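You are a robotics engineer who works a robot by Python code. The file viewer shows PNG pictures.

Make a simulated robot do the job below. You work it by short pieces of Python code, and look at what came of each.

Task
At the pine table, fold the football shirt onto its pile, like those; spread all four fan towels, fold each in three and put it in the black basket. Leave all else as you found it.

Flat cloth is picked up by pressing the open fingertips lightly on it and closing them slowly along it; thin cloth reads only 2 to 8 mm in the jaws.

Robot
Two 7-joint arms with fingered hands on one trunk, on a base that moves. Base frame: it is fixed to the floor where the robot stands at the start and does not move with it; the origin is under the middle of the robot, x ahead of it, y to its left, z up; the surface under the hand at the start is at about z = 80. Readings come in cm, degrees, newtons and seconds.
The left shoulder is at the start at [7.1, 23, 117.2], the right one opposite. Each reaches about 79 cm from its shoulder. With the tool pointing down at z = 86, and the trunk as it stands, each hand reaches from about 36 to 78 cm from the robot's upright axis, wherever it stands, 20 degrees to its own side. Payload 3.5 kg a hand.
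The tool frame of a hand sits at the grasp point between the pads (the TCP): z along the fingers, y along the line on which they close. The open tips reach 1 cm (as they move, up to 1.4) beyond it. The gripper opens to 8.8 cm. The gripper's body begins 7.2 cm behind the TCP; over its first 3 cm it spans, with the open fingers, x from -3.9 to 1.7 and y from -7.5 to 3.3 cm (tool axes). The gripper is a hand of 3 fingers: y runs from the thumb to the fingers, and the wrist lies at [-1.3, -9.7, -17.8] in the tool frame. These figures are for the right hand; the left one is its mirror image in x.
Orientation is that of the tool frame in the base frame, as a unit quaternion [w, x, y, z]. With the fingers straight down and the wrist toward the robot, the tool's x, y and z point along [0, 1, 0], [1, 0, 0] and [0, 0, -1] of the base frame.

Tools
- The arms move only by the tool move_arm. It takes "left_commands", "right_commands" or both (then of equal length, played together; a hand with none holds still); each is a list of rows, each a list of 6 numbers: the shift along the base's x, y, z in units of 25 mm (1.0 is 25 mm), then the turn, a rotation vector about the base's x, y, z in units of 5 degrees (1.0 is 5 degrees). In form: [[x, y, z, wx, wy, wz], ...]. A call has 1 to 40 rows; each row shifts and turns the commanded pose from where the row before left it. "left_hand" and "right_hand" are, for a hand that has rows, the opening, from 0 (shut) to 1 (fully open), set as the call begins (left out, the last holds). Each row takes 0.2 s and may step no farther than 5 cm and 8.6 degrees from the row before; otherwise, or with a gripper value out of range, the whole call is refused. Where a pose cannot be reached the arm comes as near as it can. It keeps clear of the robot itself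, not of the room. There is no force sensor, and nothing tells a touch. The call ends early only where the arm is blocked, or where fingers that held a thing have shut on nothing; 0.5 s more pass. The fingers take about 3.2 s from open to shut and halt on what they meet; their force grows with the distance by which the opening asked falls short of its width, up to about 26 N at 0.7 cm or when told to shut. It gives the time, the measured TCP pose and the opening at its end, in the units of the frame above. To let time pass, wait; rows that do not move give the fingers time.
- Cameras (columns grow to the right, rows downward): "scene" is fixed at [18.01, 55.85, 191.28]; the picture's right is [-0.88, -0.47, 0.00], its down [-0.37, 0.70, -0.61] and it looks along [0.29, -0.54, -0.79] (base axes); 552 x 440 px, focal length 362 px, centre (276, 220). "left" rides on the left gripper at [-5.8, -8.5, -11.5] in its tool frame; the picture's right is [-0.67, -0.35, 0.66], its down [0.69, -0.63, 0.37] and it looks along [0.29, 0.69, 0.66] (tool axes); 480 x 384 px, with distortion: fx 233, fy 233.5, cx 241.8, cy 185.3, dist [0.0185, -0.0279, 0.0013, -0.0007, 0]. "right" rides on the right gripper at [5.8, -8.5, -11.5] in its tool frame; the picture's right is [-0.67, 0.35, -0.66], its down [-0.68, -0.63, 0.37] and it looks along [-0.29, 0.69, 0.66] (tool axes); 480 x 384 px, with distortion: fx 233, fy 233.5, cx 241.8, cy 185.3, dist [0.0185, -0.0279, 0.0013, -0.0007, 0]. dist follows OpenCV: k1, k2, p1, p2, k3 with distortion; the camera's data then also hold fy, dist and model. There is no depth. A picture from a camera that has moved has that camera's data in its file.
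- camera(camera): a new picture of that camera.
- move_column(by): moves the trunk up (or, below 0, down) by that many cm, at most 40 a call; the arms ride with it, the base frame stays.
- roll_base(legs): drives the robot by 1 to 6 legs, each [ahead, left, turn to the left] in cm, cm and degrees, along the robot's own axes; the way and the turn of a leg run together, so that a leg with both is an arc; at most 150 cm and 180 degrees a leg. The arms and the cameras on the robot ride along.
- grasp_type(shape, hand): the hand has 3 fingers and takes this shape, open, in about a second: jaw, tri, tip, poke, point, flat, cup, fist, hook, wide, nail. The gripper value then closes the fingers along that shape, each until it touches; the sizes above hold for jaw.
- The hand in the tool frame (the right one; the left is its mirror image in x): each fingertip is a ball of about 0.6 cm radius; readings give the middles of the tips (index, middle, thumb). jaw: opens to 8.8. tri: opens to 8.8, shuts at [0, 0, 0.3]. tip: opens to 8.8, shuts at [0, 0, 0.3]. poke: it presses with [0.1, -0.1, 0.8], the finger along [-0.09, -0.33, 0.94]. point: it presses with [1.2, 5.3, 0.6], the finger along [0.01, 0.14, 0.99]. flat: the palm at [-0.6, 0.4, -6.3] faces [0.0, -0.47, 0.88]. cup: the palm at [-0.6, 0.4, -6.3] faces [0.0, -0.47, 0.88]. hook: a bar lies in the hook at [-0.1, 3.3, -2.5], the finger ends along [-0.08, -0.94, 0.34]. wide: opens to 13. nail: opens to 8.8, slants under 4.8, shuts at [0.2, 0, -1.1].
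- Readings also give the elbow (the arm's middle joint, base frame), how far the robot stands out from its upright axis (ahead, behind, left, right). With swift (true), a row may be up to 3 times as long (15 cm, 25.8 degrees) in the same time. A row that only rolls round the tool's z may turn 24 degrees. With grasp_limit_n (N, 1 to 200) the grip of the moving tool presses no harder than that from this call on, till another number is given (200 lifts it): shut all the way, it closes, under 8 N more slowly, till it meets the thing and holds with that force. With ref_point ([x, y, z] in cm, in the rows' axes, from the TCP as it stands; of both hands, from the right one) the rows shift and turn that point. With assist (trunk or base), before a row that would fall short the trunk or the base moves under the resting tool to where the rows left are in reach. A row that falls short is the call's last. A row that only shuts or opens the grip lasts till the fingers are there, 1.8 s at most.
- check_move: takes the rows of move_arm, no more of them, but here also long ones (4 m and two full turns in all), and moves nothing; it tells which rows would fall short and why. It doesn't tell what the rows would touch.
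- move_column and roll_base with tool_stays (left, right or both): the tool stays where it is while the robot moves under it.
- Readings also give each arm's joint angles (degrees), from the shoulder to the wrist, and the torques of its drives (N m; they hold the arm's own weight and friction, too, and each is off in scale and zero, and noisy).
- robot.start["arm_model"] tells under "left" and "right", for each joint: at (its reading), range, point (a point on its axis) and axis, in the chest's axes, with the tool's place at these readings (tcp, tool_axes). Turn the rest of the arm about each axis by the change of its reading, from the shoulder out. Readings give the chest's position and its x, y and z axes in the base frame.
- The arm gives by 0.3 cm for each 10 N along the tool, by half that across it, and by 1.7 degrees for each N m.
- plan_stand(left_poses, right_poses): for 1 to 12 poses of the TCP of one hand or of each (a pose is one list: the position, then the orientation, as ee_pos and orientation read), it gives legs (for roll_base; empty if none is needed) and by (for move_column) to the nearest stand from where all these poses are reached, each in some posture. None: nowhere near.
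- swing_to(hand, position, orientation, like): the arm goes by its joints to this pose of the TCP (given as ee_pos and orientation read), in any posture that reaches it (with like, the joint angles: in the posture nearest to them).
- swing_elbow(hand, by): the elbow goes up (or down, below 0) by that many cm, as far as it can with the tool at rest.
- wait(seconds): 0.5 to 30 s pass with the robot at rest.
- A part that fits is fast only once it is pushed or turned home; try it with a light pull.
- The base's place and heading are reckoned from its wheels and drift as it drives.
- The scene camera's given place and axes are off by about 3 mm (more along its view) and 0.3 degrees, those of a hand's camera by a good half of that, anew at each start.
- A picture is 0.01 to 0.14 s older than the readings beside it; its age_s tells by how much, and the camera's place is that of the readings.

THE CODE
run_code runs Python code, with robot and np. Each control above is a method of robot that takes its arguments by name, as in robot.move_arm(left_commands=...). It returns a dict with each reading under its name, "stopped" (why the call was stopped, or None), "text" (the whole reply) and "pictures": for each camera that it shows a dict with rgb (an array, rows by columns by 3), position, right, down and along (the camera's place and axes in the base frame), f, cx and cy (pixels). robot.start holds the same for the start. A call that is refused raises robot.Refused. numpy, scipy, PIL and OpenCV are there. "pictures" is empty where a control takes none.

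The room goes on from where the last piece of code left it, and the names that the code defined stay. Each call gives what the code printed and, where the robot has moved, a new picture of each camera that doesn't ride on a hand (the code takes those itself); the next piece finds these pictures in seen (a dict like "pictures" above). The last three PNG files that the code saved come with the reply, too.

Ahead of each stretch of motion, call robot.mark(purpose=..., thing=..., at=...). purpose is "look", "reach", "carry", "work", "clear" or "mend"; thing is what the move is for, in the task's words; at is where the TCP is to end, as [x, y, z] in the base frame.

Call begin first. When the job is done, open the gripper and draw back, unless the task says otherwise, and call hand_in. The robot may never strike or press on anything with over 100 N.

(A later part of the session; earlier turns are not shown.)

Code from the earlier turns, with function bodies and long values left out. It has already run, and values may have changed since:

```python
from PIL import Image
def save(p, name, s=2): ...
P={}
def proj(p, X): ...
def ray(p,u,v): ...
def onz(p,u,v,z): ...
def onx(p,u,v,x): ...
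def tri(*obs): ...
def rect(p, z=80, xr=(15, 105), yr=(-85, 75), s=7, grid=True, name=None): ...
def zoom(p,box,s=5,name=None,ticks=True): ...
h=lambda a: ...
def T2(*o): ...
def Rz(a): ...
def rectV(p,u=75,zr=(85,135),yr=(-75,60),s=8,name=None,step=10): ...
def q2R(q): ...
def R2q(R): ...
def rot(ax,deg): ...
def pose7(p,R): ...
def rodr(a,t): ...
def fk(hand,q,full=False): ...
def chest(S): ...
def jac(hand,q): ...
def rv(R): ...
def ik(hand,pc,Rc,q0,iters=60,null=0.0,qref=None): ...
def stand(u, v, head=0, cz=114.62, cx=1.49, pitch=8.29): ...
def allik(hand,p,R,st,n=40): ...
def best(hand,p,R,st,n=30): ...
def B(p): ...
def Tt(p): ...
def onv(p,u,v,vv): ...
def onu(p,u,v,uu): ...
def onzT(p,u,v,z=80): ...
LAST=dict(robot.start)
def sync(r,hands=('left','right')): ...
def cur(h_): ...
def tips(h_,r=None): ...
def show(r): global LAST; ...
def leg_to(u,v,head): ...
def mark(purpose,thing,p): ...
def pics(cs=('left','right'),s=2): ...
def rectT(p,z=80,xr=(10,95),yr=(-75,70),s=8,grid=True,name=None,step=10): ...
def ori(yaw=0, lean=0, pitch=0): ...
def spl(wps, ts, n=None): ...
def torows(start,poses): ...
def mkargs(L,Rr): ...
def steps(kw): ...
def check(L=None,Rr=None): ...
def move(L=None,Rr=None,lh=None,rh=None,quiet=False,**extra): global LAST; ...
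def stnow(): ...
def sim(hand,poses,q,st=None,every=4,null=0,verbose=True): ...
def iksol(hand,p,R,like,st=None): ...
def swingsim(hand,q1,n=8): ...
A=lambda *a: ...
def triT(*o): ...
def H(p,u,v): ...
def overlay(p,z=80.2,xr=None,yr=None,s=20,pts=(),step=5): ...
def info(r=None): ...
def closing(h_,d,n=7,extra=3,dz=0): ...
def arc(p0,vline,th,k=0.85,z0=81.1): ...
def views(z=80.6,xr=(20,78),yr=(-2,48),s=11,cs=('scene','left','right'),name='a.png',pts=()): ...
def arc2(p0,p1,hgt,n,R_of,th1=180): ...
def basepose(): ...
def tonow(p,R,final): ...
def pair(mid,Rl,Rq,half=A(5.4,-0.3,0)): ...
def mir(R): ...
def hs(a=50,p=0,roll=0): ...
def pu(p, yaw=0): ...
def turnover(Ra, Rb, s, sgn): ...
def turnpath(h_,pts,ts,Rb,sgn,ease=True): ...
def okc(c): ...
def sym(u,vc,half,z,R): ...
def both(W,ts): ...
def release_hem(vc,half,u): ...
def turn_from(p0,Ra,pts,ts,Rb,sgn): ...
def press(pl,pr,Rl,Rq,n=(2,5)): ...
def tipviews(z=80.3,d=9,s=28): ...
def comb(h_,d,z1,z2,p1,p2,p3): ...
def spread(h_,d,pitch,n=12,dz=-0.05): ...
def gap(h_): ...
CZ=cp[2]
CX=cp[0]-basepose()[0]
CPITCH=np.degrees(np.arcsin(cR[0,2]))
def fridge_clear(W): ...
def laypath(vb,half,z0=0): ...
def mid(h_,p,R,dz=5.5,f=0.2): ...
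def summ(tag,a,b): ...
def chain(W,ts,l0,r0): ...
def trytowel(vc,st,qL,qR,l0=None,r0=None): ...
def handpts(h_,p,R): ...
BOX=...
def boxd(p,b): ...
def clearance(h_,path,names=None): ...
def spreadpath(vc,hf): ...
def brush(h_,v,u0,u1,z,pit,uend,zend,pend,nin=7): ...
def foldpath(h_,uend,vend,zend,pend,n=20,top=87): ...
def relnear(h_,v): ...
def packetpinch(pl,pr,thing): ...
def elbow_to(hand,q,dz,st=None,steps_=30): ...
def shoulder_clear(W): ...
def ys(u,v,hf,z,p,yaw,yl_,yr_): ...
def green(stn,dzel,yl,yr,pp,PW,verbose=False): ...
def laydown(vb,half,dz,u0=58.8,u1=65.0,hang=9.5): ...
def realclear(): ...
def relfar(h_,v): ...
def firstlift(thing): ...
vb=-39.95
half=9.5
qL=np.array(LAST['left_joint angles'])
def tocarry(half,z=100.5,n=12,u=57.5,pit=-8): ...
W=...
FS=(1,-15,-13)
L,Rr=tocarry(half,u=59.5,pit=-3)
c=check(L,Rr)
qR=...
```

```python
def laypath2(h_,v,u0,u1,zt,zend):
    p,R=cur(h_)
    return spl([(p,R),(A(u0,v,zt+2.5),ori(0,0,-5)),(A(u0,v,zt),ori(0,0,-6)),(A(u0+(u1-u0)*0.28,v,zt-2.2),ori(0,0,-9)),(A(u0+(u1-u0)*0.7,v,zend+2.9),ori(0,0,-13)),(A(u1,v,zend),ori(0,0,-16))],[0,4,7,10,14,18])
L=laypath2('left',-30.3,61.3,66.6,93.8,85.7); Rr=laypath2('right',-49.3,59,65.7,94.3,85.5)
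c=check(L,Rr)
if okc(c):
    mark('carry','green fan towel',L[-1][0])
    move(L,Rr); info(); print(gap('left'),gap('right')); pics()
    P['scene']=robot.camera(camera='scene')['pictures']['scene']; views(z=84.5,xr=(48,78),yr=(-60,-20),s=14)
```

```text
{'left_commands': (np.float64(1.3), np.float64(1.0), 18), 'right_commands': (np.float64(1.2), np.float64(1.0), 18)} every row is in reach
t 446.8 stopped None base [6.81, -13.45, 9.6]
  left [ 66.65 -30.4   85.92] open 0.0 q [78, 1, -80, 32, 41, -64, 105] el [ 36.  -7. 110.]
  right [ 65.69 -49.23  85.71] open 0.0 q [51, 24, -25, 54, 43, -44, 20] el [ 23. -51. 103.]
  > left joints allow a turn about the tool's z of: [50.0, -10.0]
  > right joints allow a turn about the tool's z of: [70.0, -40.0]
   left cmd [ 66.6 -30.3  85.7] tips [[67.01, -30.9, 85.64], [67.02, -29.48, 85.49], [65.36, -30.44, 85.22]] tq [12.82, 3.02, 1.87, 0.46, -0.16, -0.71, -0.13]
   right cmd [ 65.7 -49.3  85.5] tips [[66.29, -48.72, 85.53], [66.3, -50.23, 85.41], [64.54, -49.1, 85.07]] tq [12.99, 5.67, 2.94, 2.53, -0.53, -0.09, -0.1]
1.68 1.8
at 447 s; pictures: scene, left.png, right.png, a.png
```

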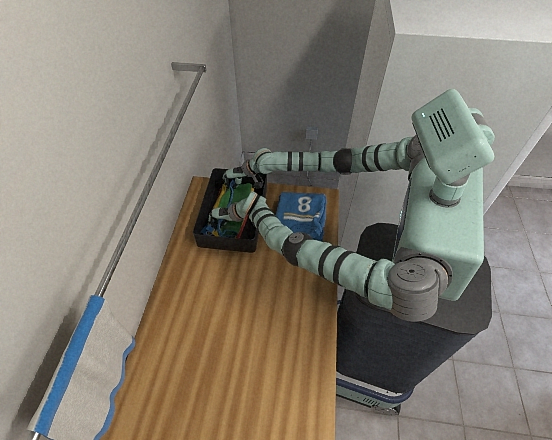

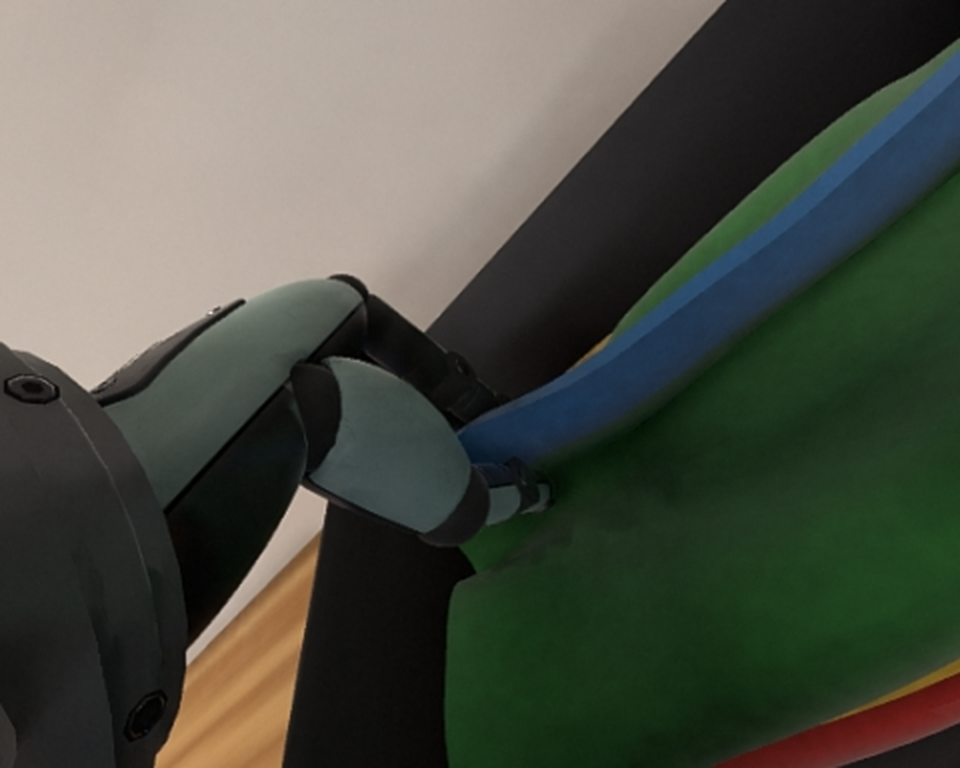

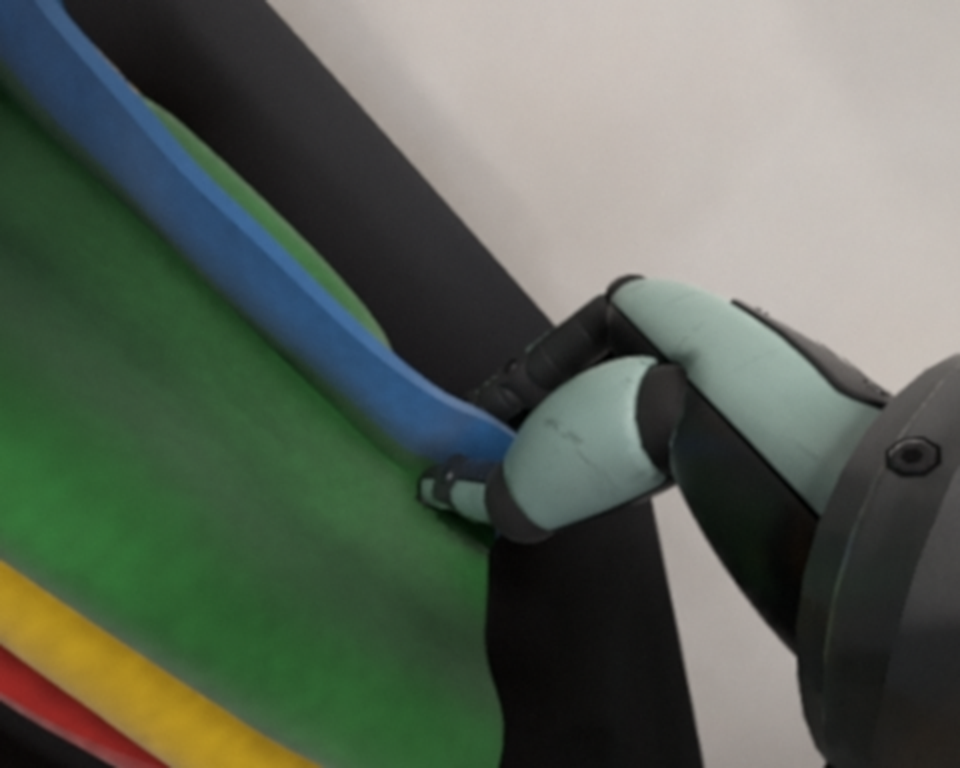

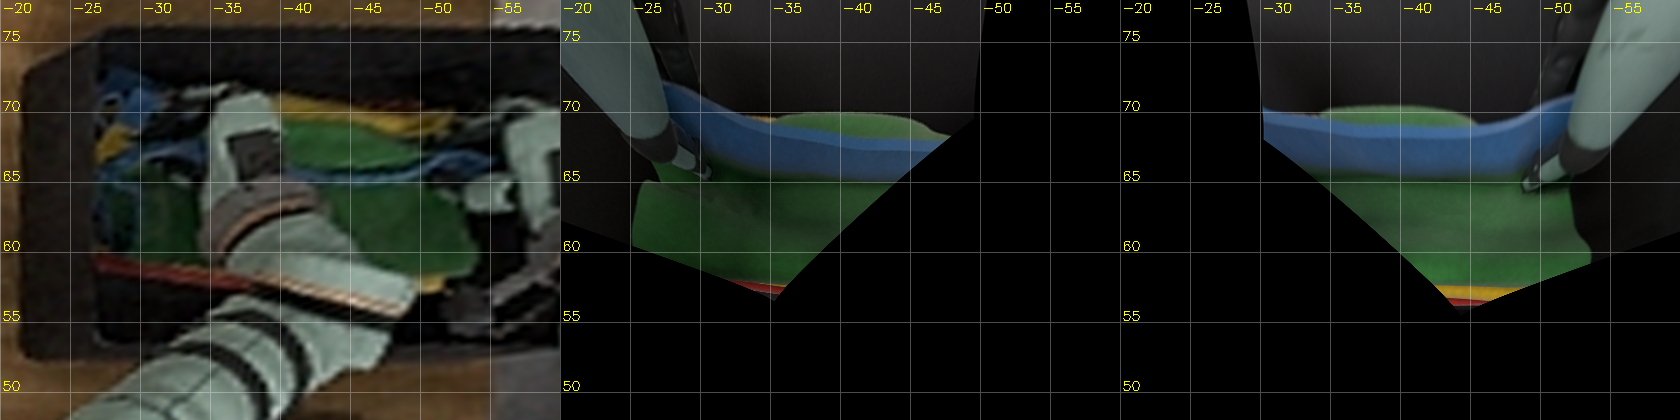

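```python
def relbasket(h_,d=1.0):
    p,R=cur(h_)
    X=spl([(p,R),(p+A(0.8*d,0,0.9),ori(0,0,-19))],[0,3])
    Y=spl([X[-1],(p+A(2.2*d,0,1.7),ori(0,0,-25)),(p+A(2.0*d,0,4),ori(0,0,-26)),(A(64,p[1],95),ori(0,0,-20))],[0,3,5,9])
    return X,Y
L2,L3=relbasket('left',0.9); R2,R3=relbasket('right')
c=check(L2+L3,R2+R3)
if okc(c):
    mark('clear','green fan towel',L3[-1][0])
    move(L2,R2,lh=0.2,rh=0.2,quiet=True); move(L3,R3,lh=0.35,rh=0.35); pics()
    P['scene']=robot.camera(camera='scene')['pictures']['scene']; views(z=85,xr=(48,78),yr=(-60,-20),s=14)
```

```text
{'left_commands': (np.float64(2.2), np.float64(2.0), 12), 'right_commands': (np.float64(2.0), np.float64(2.0), 12)} every row is in reach
t 451.4 stopped None base [6.81, -13.45, 9.6]
  left [ 63.96 -30.17  95.05] open 2.88 q [82, 15, -77, 64, 47, -89, 118] el [ 40.  -2. 114.]
  right [ 63.98 -49.16  94.99] open 3.1 q [47, 29, -19, 76, 44, -60, 30] el [ 21. -54. 102.]
  > left joints allow a turn about the tool's z of: [60.0, -40.0]
  > right joints allow a turn about the tool's z of: [110.0, -70.0]
at 451 s; pictures: scene, left.png, right.png, a.png
```

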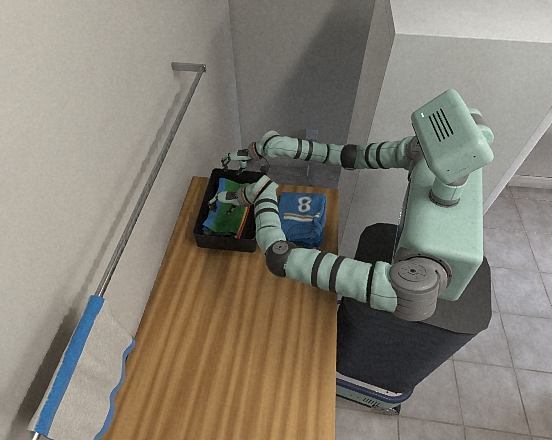

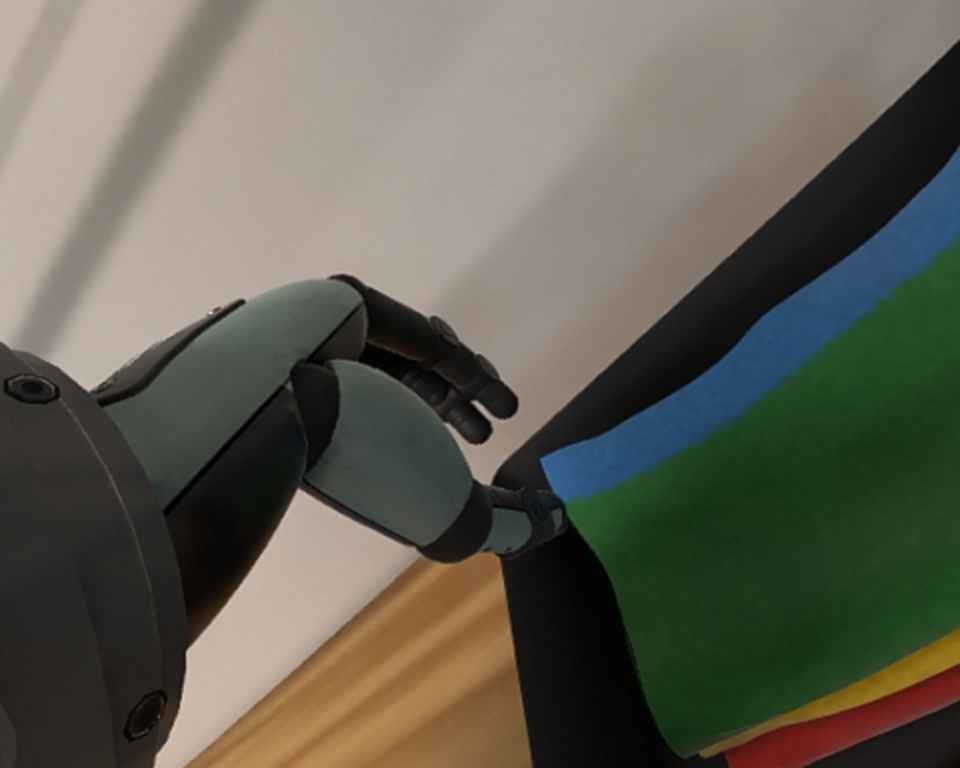

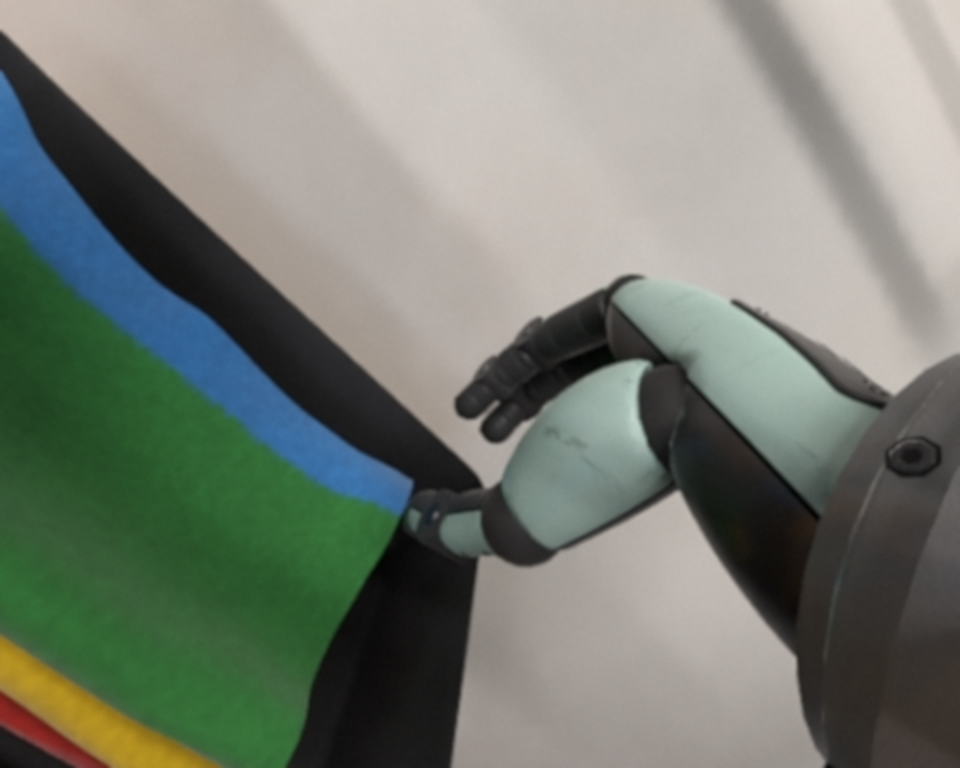

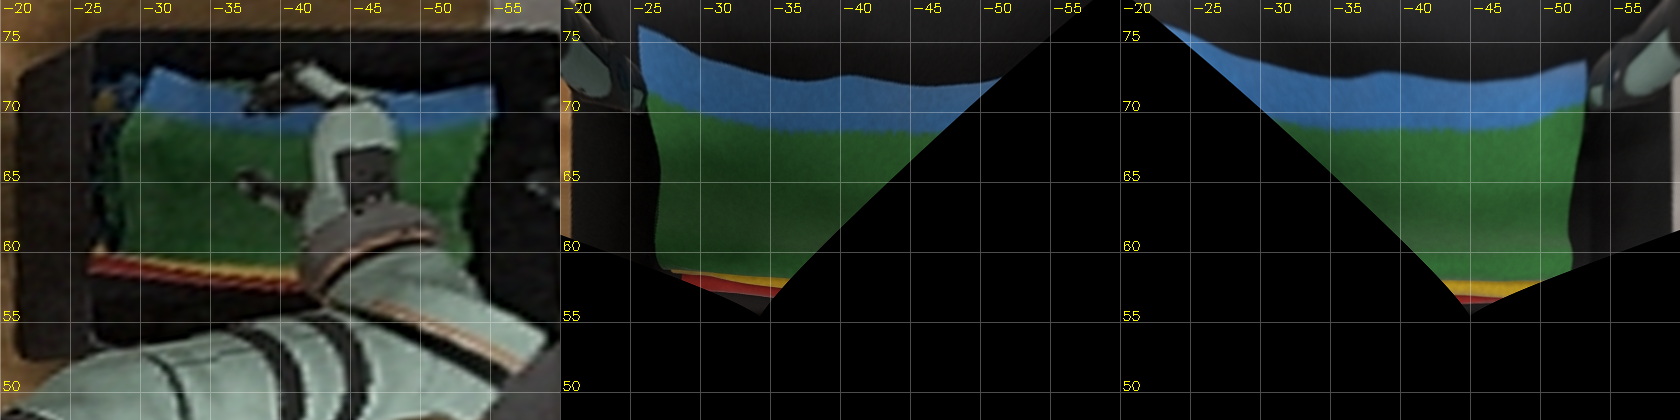

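```python
WS=(0,25,0)
u,v,hd=basepose()
def ride(p,R,final):
    Rd=rot('z',final[2]-hd); return A(final[0],final[1],0)+Rd@(p-A(u,v,0)),Rd@R
l0=ride(*cur('left'),WS); r0=ride(*cur('right'),WS); print(l0[0],r0[0])
st=stand(*WS,CZ,CX,CPITCH); vc=31
qL=np.array(LAST['left_joint angles']); qR=np.array(LAST['right_joint angles'])
L=turn_from(*l0,[A(62,30,99),A(66.5,vc+9.7,103)],[9,25],mir(pu(50)),1)
Rr=turn_from(*r0,[A(64,10.5,99),A(66.5,vc-9.7,103)],[9,25],pu(50),-1)
L2,R2=chain([sym(73.5,vc,9.9,106.3,pu(50))],[7],L[-1],Rr[-1])
L3,R3=chain([sym(63,vc,9.9,111,pu(35)),sym(53,vc-1,10.1,127,pu(5)),sym(47,vc-3,10.4,148,pu(-20))],[6,13,22],L2[-1],R2[-1])
a=sim('left',L+L2+L3,qL,st,every=6); b=sim('right',Rr+R2+R3,qR,st,every=6)
print(clearance('left',[l0]+L),clearance('right',[r0]+Rr))
```

```text
[64.38658541 22.8854911  95.        ] [68.28823915  4.29040847 95.        ]
  left 0 p[63.9, 23.7, 95.5] e0.0 m39(j2) q[83, 16, -79, 67, 47, -89, 113] el[35, 46, 114] wr[49, 22, 109]
  left 6 p[62.1, 28.5, 98.3] e0.0 m48(j2) q[89, 25, -93, 84, 44, -94, 87] el[36, 50, 118] wr[45, 25, 108]
  left 12 p[62.2, 32.9, 100.3] e0.0 m37(j3) q[96, 27, -110, 90, 38, -97, 63] el[36, 50, 121] wr[43, 28, 105]
  left 18 p[63.6, 37.0, 101.9] e0.0 m19(j3) q[100, 25, -128, 88, 32, -100, 40] el[36, 49, 123] wr[44, 33, 100]
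  left 24 p[66.5, 40.7, 103.0] e0.0 m0(j3) q[99, 19, -147, 75, 30, -102, 16] el[36, 47, 121] wr[48, 39, 96]
  left 30 p[72.5, 40.9, 105.8] e0.0 m0(j3) q[98, 18, -147, 60, 23, -83, 8] el[36, 47, 120] wr[54, 40, 98]
  left 36 p[64.6, 40.9, 109.9] e0.0 m3(j3) q[116, 30, -144, 99, 30, -90, 5] el[34, 50, 132] wr[45, 40, 107]
  left 42 p[55.3, 40.4, 121.9] e0.0 m0(j3) q[155, 44, -147, 125, 50, -53, -26] el[21, 53, 148] wr[36, 39, 127]
  left 48 p[49.6, 39.4, 136.3] e0.0 m0(j1) q[170, 59, -133, 109, 127, -63, -97] el[13, 59, 150] wr[33, 38, 148]
  left 53 p[47.0, 38.4, 148.0] e0.0 m0(j5) q[166, 52, -119, 73, 164, -105, -105] el[15, 55, 151] wr[34, 37, 163]
  right 0 p[67.6, 5.0, 95.5] e0.0 m53(j2) q[46, 30, -21, 80, 41, -60, 28] el[27, -10, 102] wr[53, 1, 109]
  right 6 p[64.3, 9.1, 98.3] e0.0 m48(j4) q[45, 33, -35, 96, 20, -62, 15] el[26, -11, 102] wr[46, 8, 108]
  right 12 p[64.0, 13.2, 100.3] e0.0 m49(j4) q[51, 32, -52, 95, -1, -67, 0] el[28, -9, 103] wr[44, 14, 104]
  right 18 p[64.6, 17.3, 101.9] e0.0 m50(j2) q[60, 27, -68, 84, -14, -75, -17] el[31, -5, 105] wr[45, 19, 100]
  right 24 p[66.5, 21.3, 103.0] e0.0 m40(j2) q[68, 17, -82, 62, -19, -82, -38] el[33, 1, 107] wr[48, 23, 96]
  right 30 p[72.5, 21.1, 105.8] e0.0 m34(j2) q[76, 11, -85, 42, -21, -68, -34] el[34, 5, 110] wr[54, 22, 98]
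  right 36 p[64.6, 21.1, 109.9] e0.0 m51(j2) q[72, 28, -73, 88, 4, -87, -58] el[34, -4, 111] wr[45, 22, 107]
  right 42 p[55.3, 20.3, 121.9] e0.0 m30(j4) q[74, 26, -42, 114, 61, -133, -69] el[35, -3, 113] wr[36, 22, 127]
  right 48 p[49.6, 19.0, 136.3] e0.0 m5(j6) q[107, 37, -40, 100, 132, -159, -40] el[34, -3, 132] wr[33, 20, 148]
  right 53 p[47.0, 17.6, 148.0] e0.0 m1(j6) q[133, 40, -52, 66, 160, -163, -50] el[27, -1, 143] wr[34, 19, 163]
{'white': (np.float64(3.4), 25, 0)} {'white': (np.float64(3.4), 25, 0)}
at 451 s; pictures: none, as the robot has not moved
```

```python
lg=leg_to(0,27,0); print(lg)
mark('reach','white fan towel',A(66.5,40.7,103))
r=robot.roll_base(legs=[lg]); show(r); sync(r); print(basepose())
l0=cur('left'); r0=cur('right')
L=turn_from(*l0,[A(63,l0[0][1]*0.6+0.4*(vc+9.7),99),A(66.5,vc+9.7,103)],[9,25],mir(pu(50)),1)
Rr=turn_from(*r0,[A(65,r0[0][1]*0.6+0.4*(vc-9.7),99),A(66.5,vc-9.7,103)],[9,25],pu(50),-1)
print(clearance('left',L),clearance('right',Rr))
c=check(L,Rr)
if okc(c): move(L,Rr,lh=0.5,rh=0.5); pics()
```

```text
[-5.758893007753388, 41.71208265879104, 11.85]
t 454.7 stopped None base [-10.06, 26.31, 20.9]
  left [64.69 25.66 95.1 ] open 2.88 q [82, 15, -77, 65, 47, -89, 118] el [ 35.  49. 114.]
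  right [68.52  7.02 95.05] open 3.1 q [47, 29, -19, 76, 44, -60, 30] el [ 27.  -6. 102.]
(np.float64(0.258066713045928), np.float64(28.16652448513337), np.float64(-0.5500000000000007))
{'white': (np.float64(3.4), 24, 0)} {'white': (np.float64(3.4), 24, 0)}
{'left_commands': (np.float64(0.9), np.float64(7.5), 25), 'right_commands': (np.float64(1.0), np.float64(7.4), 25)} every row is in reach
t 460.8 stopped None base [-10.06, 26.31, 20.9]
  left [ 66.53  40.7  102.93] open 4.25 q [90, 26, -126, 76, 15, -100, -2] el [ 36.  54. 118.]
  right [ 66.53  21.33 103.05] open 4.28 q [66, 22, -80, 68, -22, -80, -40] el [ 32.   1. 107.]
  > left joints allow a turn about the tool's z of: [60.0, -100.0]
  > right joints allow a turn about the tool's z of: [90.0, -50.0]
at 461 s; pictures: scene, left.png, right.png
```

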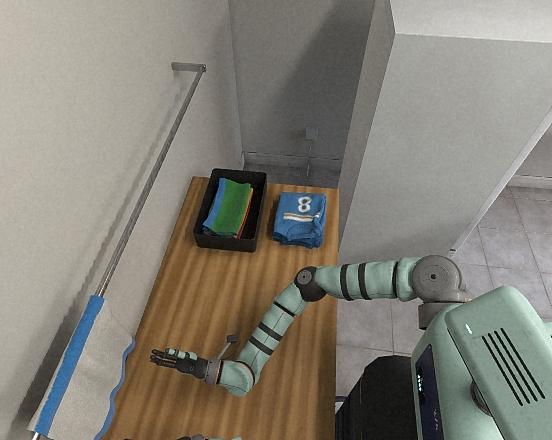

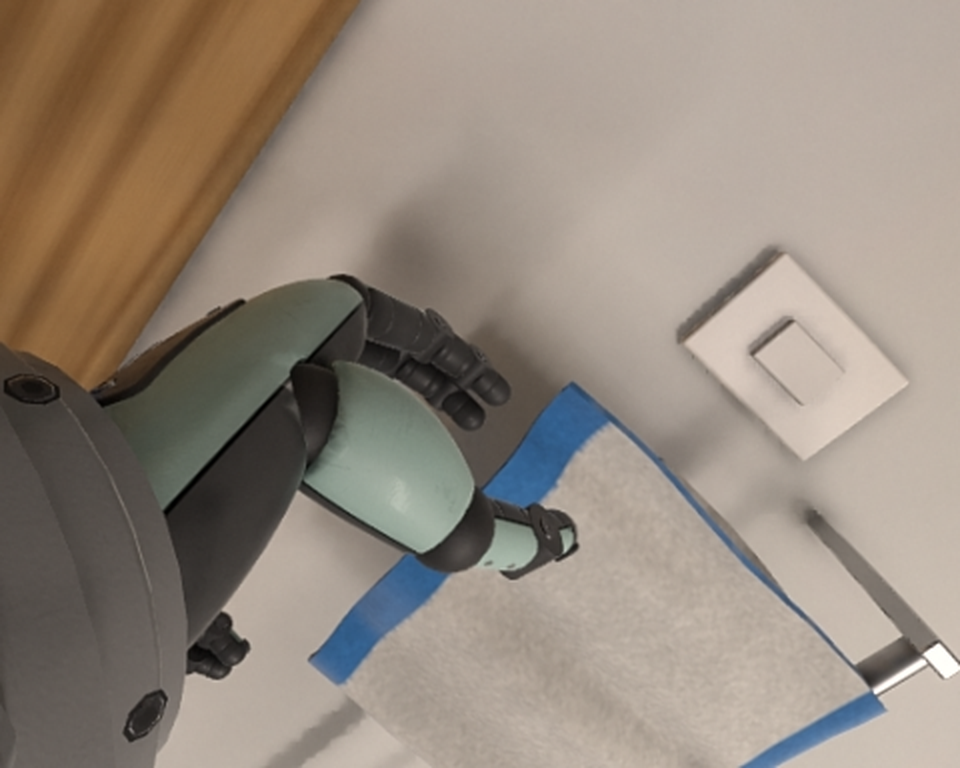

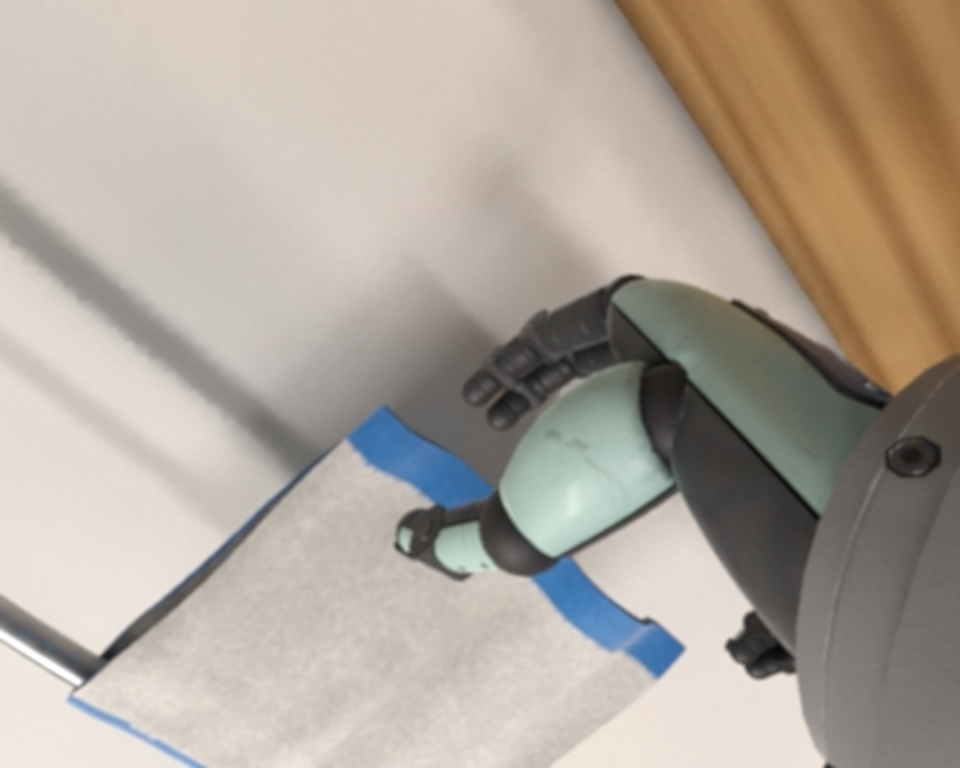

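```python
Pl,Pr=P['left'],P['right']; P['scene']=robot.camera(camera='scene')['pictures']['scene']
cl_,_=triT(H(Pl,571,382),H(Pr,686,649)); cr_,_=triT(H(Pl,308,659),H(Pr,386,406))
print('L corner',triT(H(Pl,571,382),H(Pr,686,649)),'band',triT(H(Pl,612,422),H(Pr,659,678)))
print('R corner',triT(H(Pl,308,659),H(Pr,386,406)),'band',triT(H(Pl,338,685),H(Pr,347,438)))
print([onu(Pl,h(a_),h(b_),73.6).round(1) for a_,b_ in [(550,402),(530,432),(505,465)]],[onu(Pr,h(a_),h(b_),73.3).round(1) for a_,b_ in [(410,431),(440,447),(470,467)]])
Image.fromarray(overlay(P['scene'],z=105,xr=(62,84),yr=(12,48),s=30,pts=[cl_,cr_],step=2)).save('a.png')
zoom(P['scene'],(185,160,335,260),8,'b.png')
```

```text
L corner (array([ 73.14,  42.72, 103.88]), array([0.01, 0.01])) band (array([ 72.88,  42.76, 106.3 ]), array([0.12, 0.12]))
R corner (array([ 73.33,  19.74, 105.28]), array([0.02, 0.02])) band (array([ 73.47,  19.59, 107.69]), array([0.02, 0.02]))
[array([ 73.6,  41.3, 104. ]), array([ 73.6,  39.5, 104.4]), array([ 73.6,  37.4, 104.8])] [array([ 73.3,  21.4, 105.4]), array([ 73.3,  23. , 105. ]), array([ 73.3,  24.8, 104.7])]
at 461 s; pictures: a.png, b.png
```

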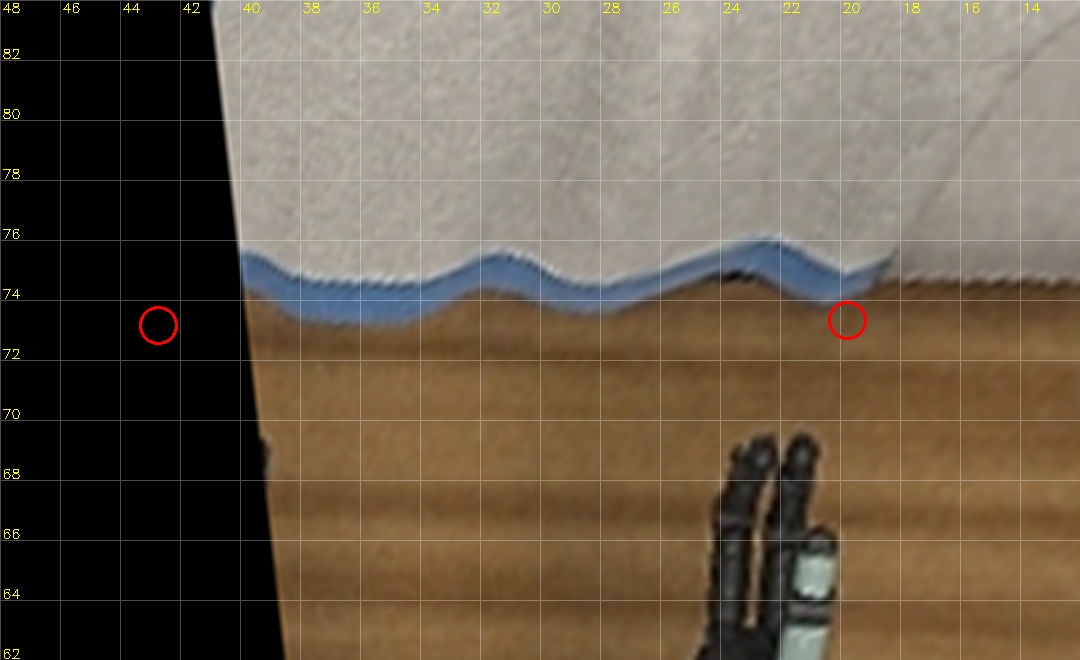

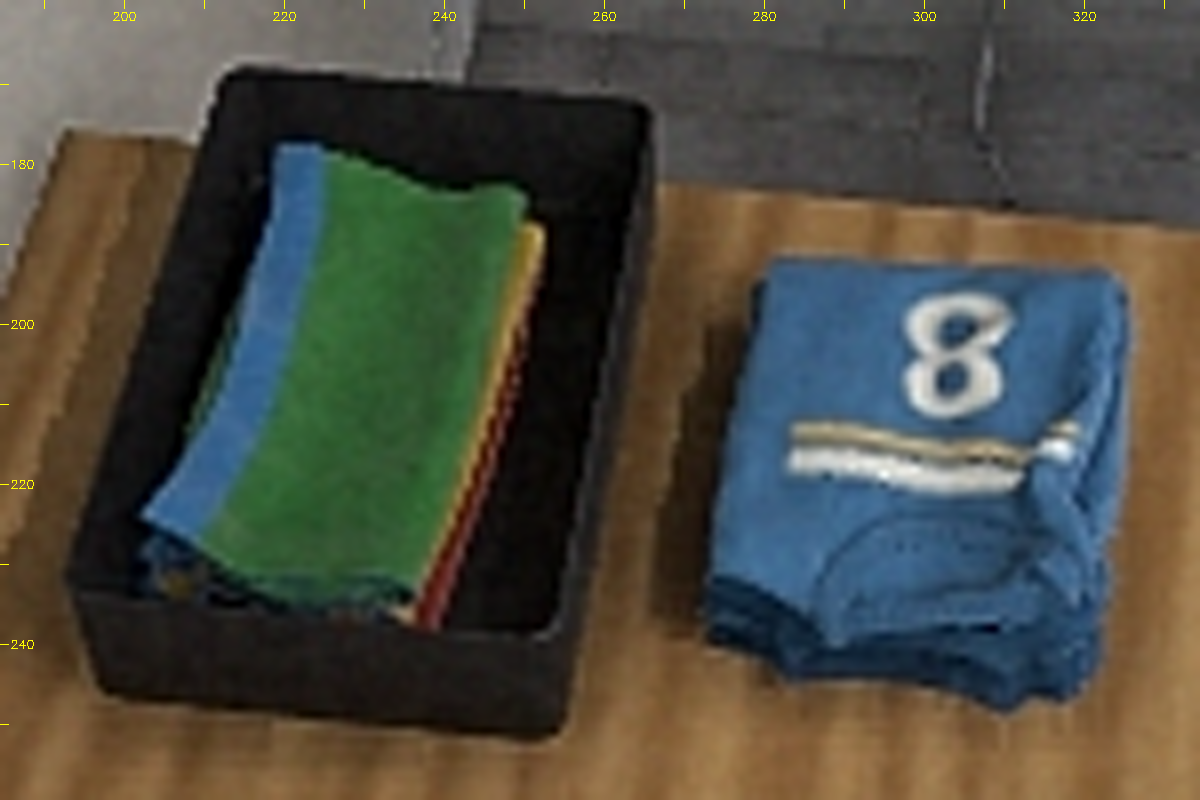

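```python
gl=A(73.7,40.85,105.35); gr=A(73.15,21.6,106.5); d=A(np.cos(np.radians(50)),0,np.sin(np.radians(50)))
L=spl([cur('left'),(gl-d*3,mir(pu(50))),(gl,mir(pu(50)))],[0,4,7]); Rr=spl([cur('right'),(gr-d*3,pu(50)),(gr,pu(50))],[0,4,7])
c=check(L,Rr)
if okc(c):
    mark('reach','white fan towel',gl)
    move(L,Rr,quiet=True); info()
    mark('work','white fan towel',gl)
    move([L[-1]]*8,[Rr[-1]]*8,lh=0,rh=0); print(gap('left'),gap('right')); pics()
```

```text
{'left_commands': (np.float64(1.6), np.float64(0.0), 7), 'right_commands': (np.float64(1.4), np.float64(0.0), 7)} every row is in reach
   left cmd [ 73.7   40.85 105.35] tips [[76.12, 41.37, 103.7], [76.21, 39.97, 103.77], [71.79, 40.84, 107.38]] tq [16.82, 4.66, 3.04, -1.92, -0.28, -0.46, -0.06]
   right cmd [ 73.15  21.6  106.5 ] tips [[75.57, 21.04, 104.98], [75.5, 22.47, 104.88], [71.07, 21.49, 108.47]] tq [15.6, 3.12, 3.72, 1.07, -0.49, -0.36, -0.01]
t 467.2 stopped None base [-10.06, 26.31, 20.9]
  left [ 73.79  40.86 105.29] open 0.0 q [89, 22, -123, 54, 6, -78, -9] el [ 36.  52. 116.]
  right [ 73.19  21.54 106.47] open 0.0 q [74, 16, -81, 48, -23, -67, -37] el [ 34.   5. 110.]
  > left joints allow a turn about the tool's z of: [30.0, -70.0]
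  > right joints allow a turn about the tool's z of: [60.0, -20.0]
1.19 1.13
at 467 s; pictures: scene, left.png, right.png
```

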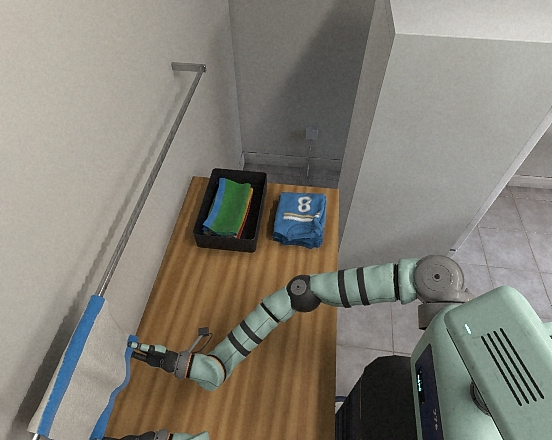

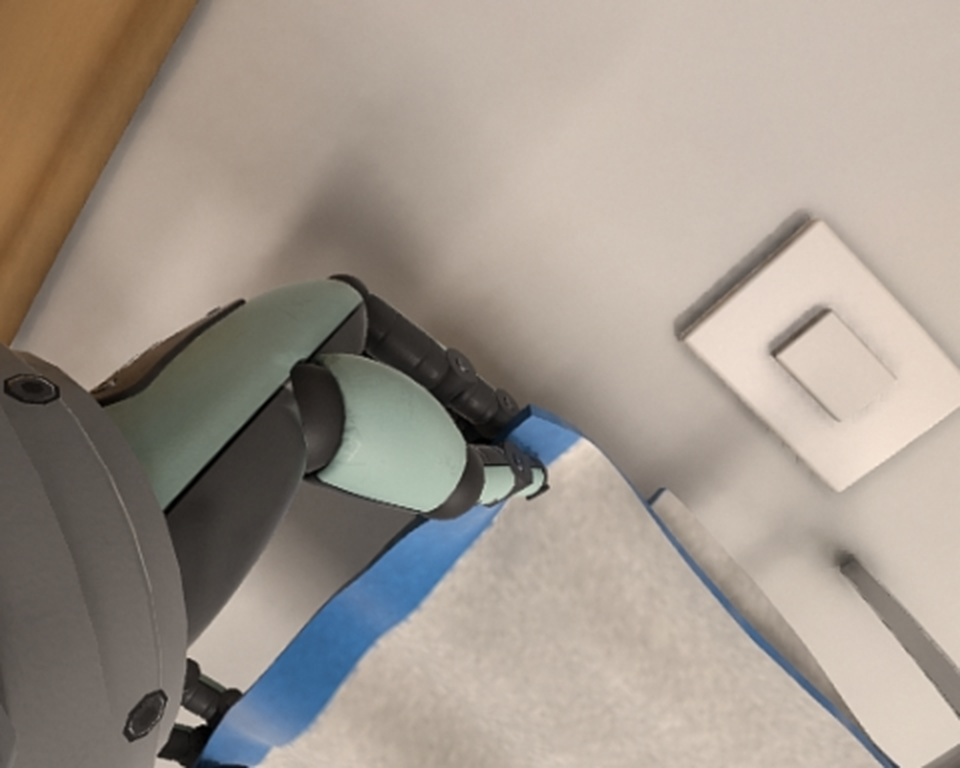

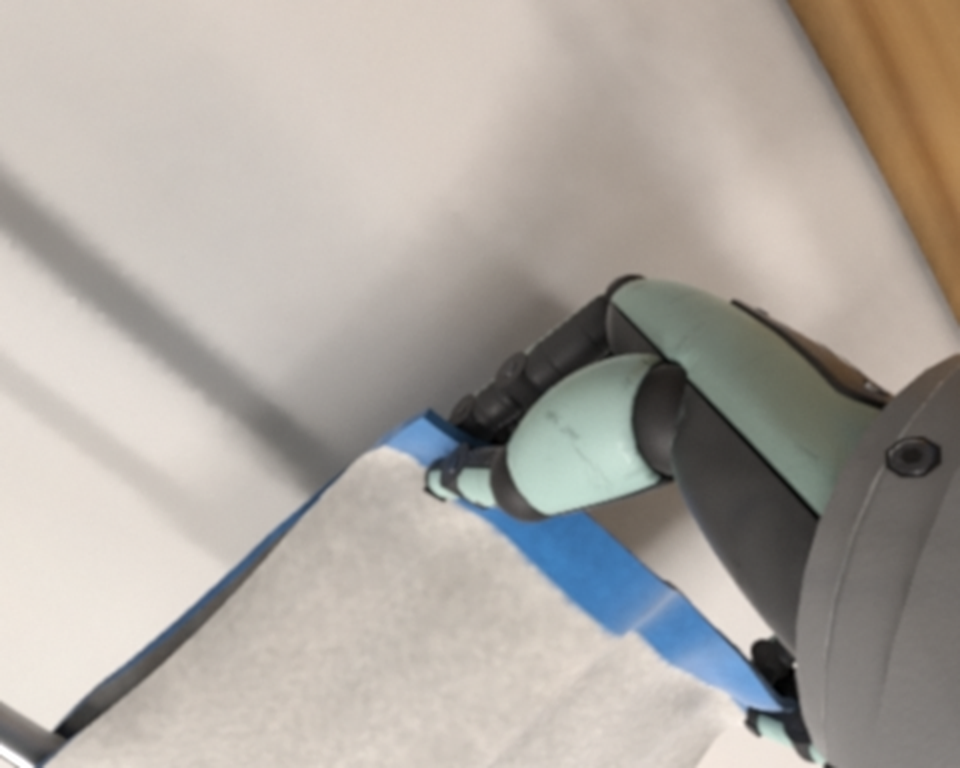

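```python
vc=31.2
Lp,Rp=both([sym(63,vc,9.8,111,pu(35)),sym(53,vc-0.7,10.1,127,pu(5)),sym(47,vc-2,10.35,148,pu(-17))],[6,13,22])
c=check(Lp,Rp)
if okc(c):
    mark('carry','white fan towel',Lp[-1][0])
    move(Lp,Rp); print(gap('left'),gap('right')); pics()
```

```text
{'left_commands': (np.float64(3.0), np.float64(4.3), 22), 'right_commands': (np.float64(3.0), np.float64(4.3), 22)} every row is in reach
t 472.2 stopped None base [-10.06, 26.31, 20.9]
  left [ 47.08  39.47 148.  ] open 0.0 q [153, 54, -92, 76, 153, -118, -87] el [ 20.  59. 148.]
  right [ 47.07  18.81 148.03] open 0.0 q [137, 47, -62, 72, 151, -143, -66] el [ 25.  -1. 145.]
  > left joints allow a turn about the tool's z of: [130.0, -110.0]
  > right joints allow a turn about the tool's z of: [260.0, -130.0]
1.05 1.15
at 474 s; pictures: scene, left.png, right.png
```

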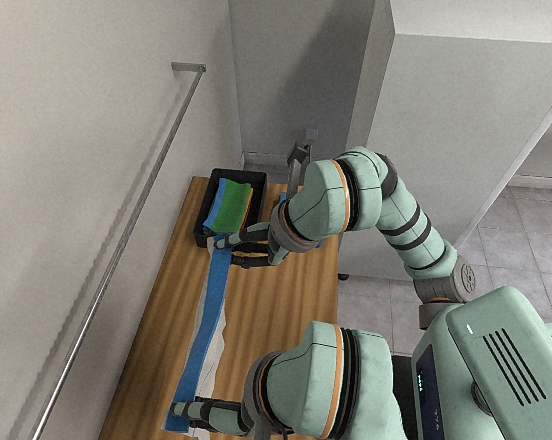

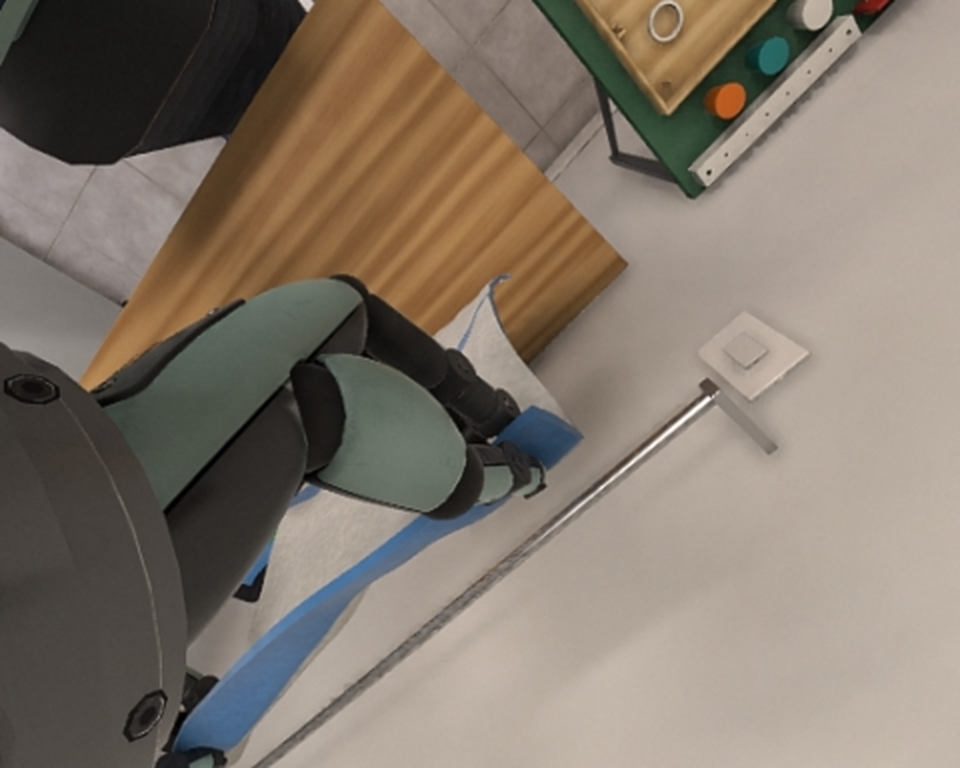

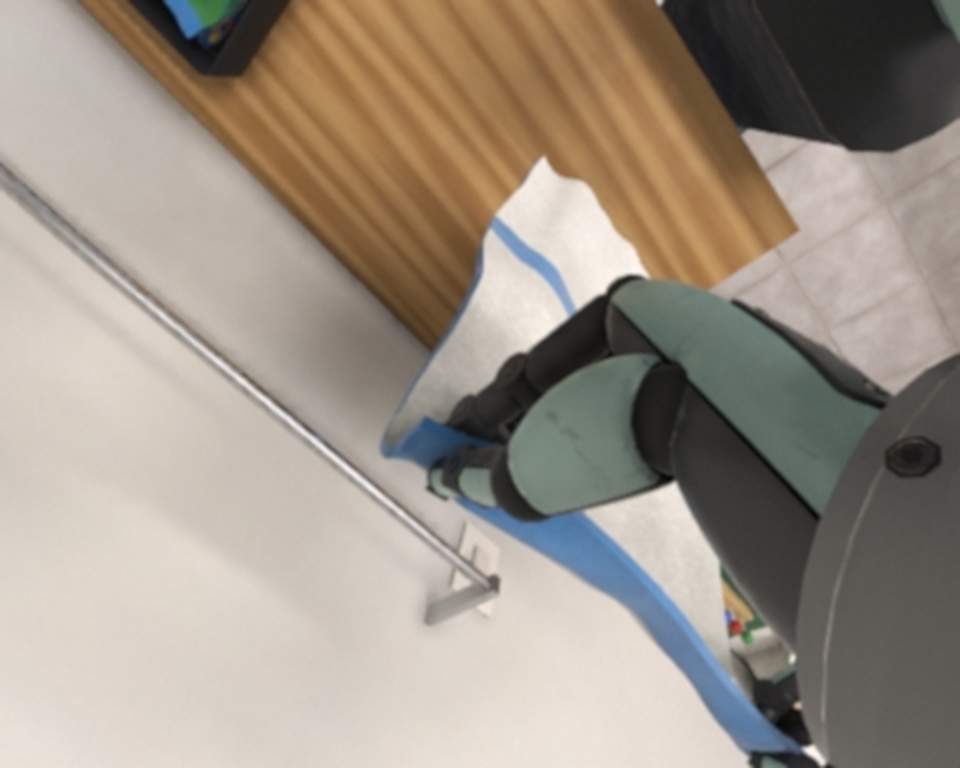

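```python
BOX.pop('white')
lg=leg_to(0,-1.5,0); print(lg)
mark('carry','white fan towel',A(47,10,148))
r=robot.roll_base(legs=[lg]); show(r); sync(r); print(basepose(),gap('left'),gap('right'))
vc=-1.5; hf=10.35
L,Rr=spreadpath(vc,hf)
qL=np.array(LAST['left_joint angles']); qR=np.array(LAST['right_joint angles'])
b=sim('right',Rr,qR,verbose=False); print(min(fridge_clear(x[2]) for x in b))
c=check(L,Rr)
if okc(c) and abs(basepose()[1]+1.5)<2.5 and min(gap('left'),gap('right'))>0.8:
    mark('work','white fan towel',L[-1][0])
    move(L,Rr); print(gap('left'),gap('right')); pics()
    P['scene']=robot.camera(camera='scene')['pictures']['scene']
    views(z=80.4,xr=(20,78),yr=(-22,20),s=12)
```

```text
[-0.11567563565563685, -29.667535309888, 0.5500000000000007]
t 477.3 stopped None base [0.27, -1.63, 21.5]
  left [ 46.72   9.99 147.99] open 0.0 q [153, 55, -92, 76, 152, -117, -87] el [ 19.  30. 148.]
  right [ 46.87 -10.73 148.05] open 0.0 q [137, 47, -62, 72, 151, -143, -66] el [ 25. -31. 145.]
(np.float64(-0.34477430347676263), np.float64(-1.6158374545919256), np.float64(0.05000000000000071)) 1.05 1.15
25.263724583625578
{'left_commands': (np.float64(3.2), np.float64(2.3), 39), 'right_commands': (np.float64(3.2), np.float64(2.3), 39)} every row is in reach
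t 487.2 stopped None base [0.26, -1.62, 21.5]
  left [28.52  9.   82.41] open 0.0 q [88, 38, -112, 127, 85, -67, -50] el [ 35.  30. 119.]
  right [ 28.62 -11.71  82.37] open 0.0 q [53, 40, -78, 126, 93, -108, -51] el [ 27. -39. 105.]
  > left joints allow a turn about the tool's z of: [100.0, -180.0]
  > right joints allow a turn about the tool's z of: [150.0, -170.0]
1.23 0.98
at 487 s; pictures: scene, left.png, right.png, a.png
```

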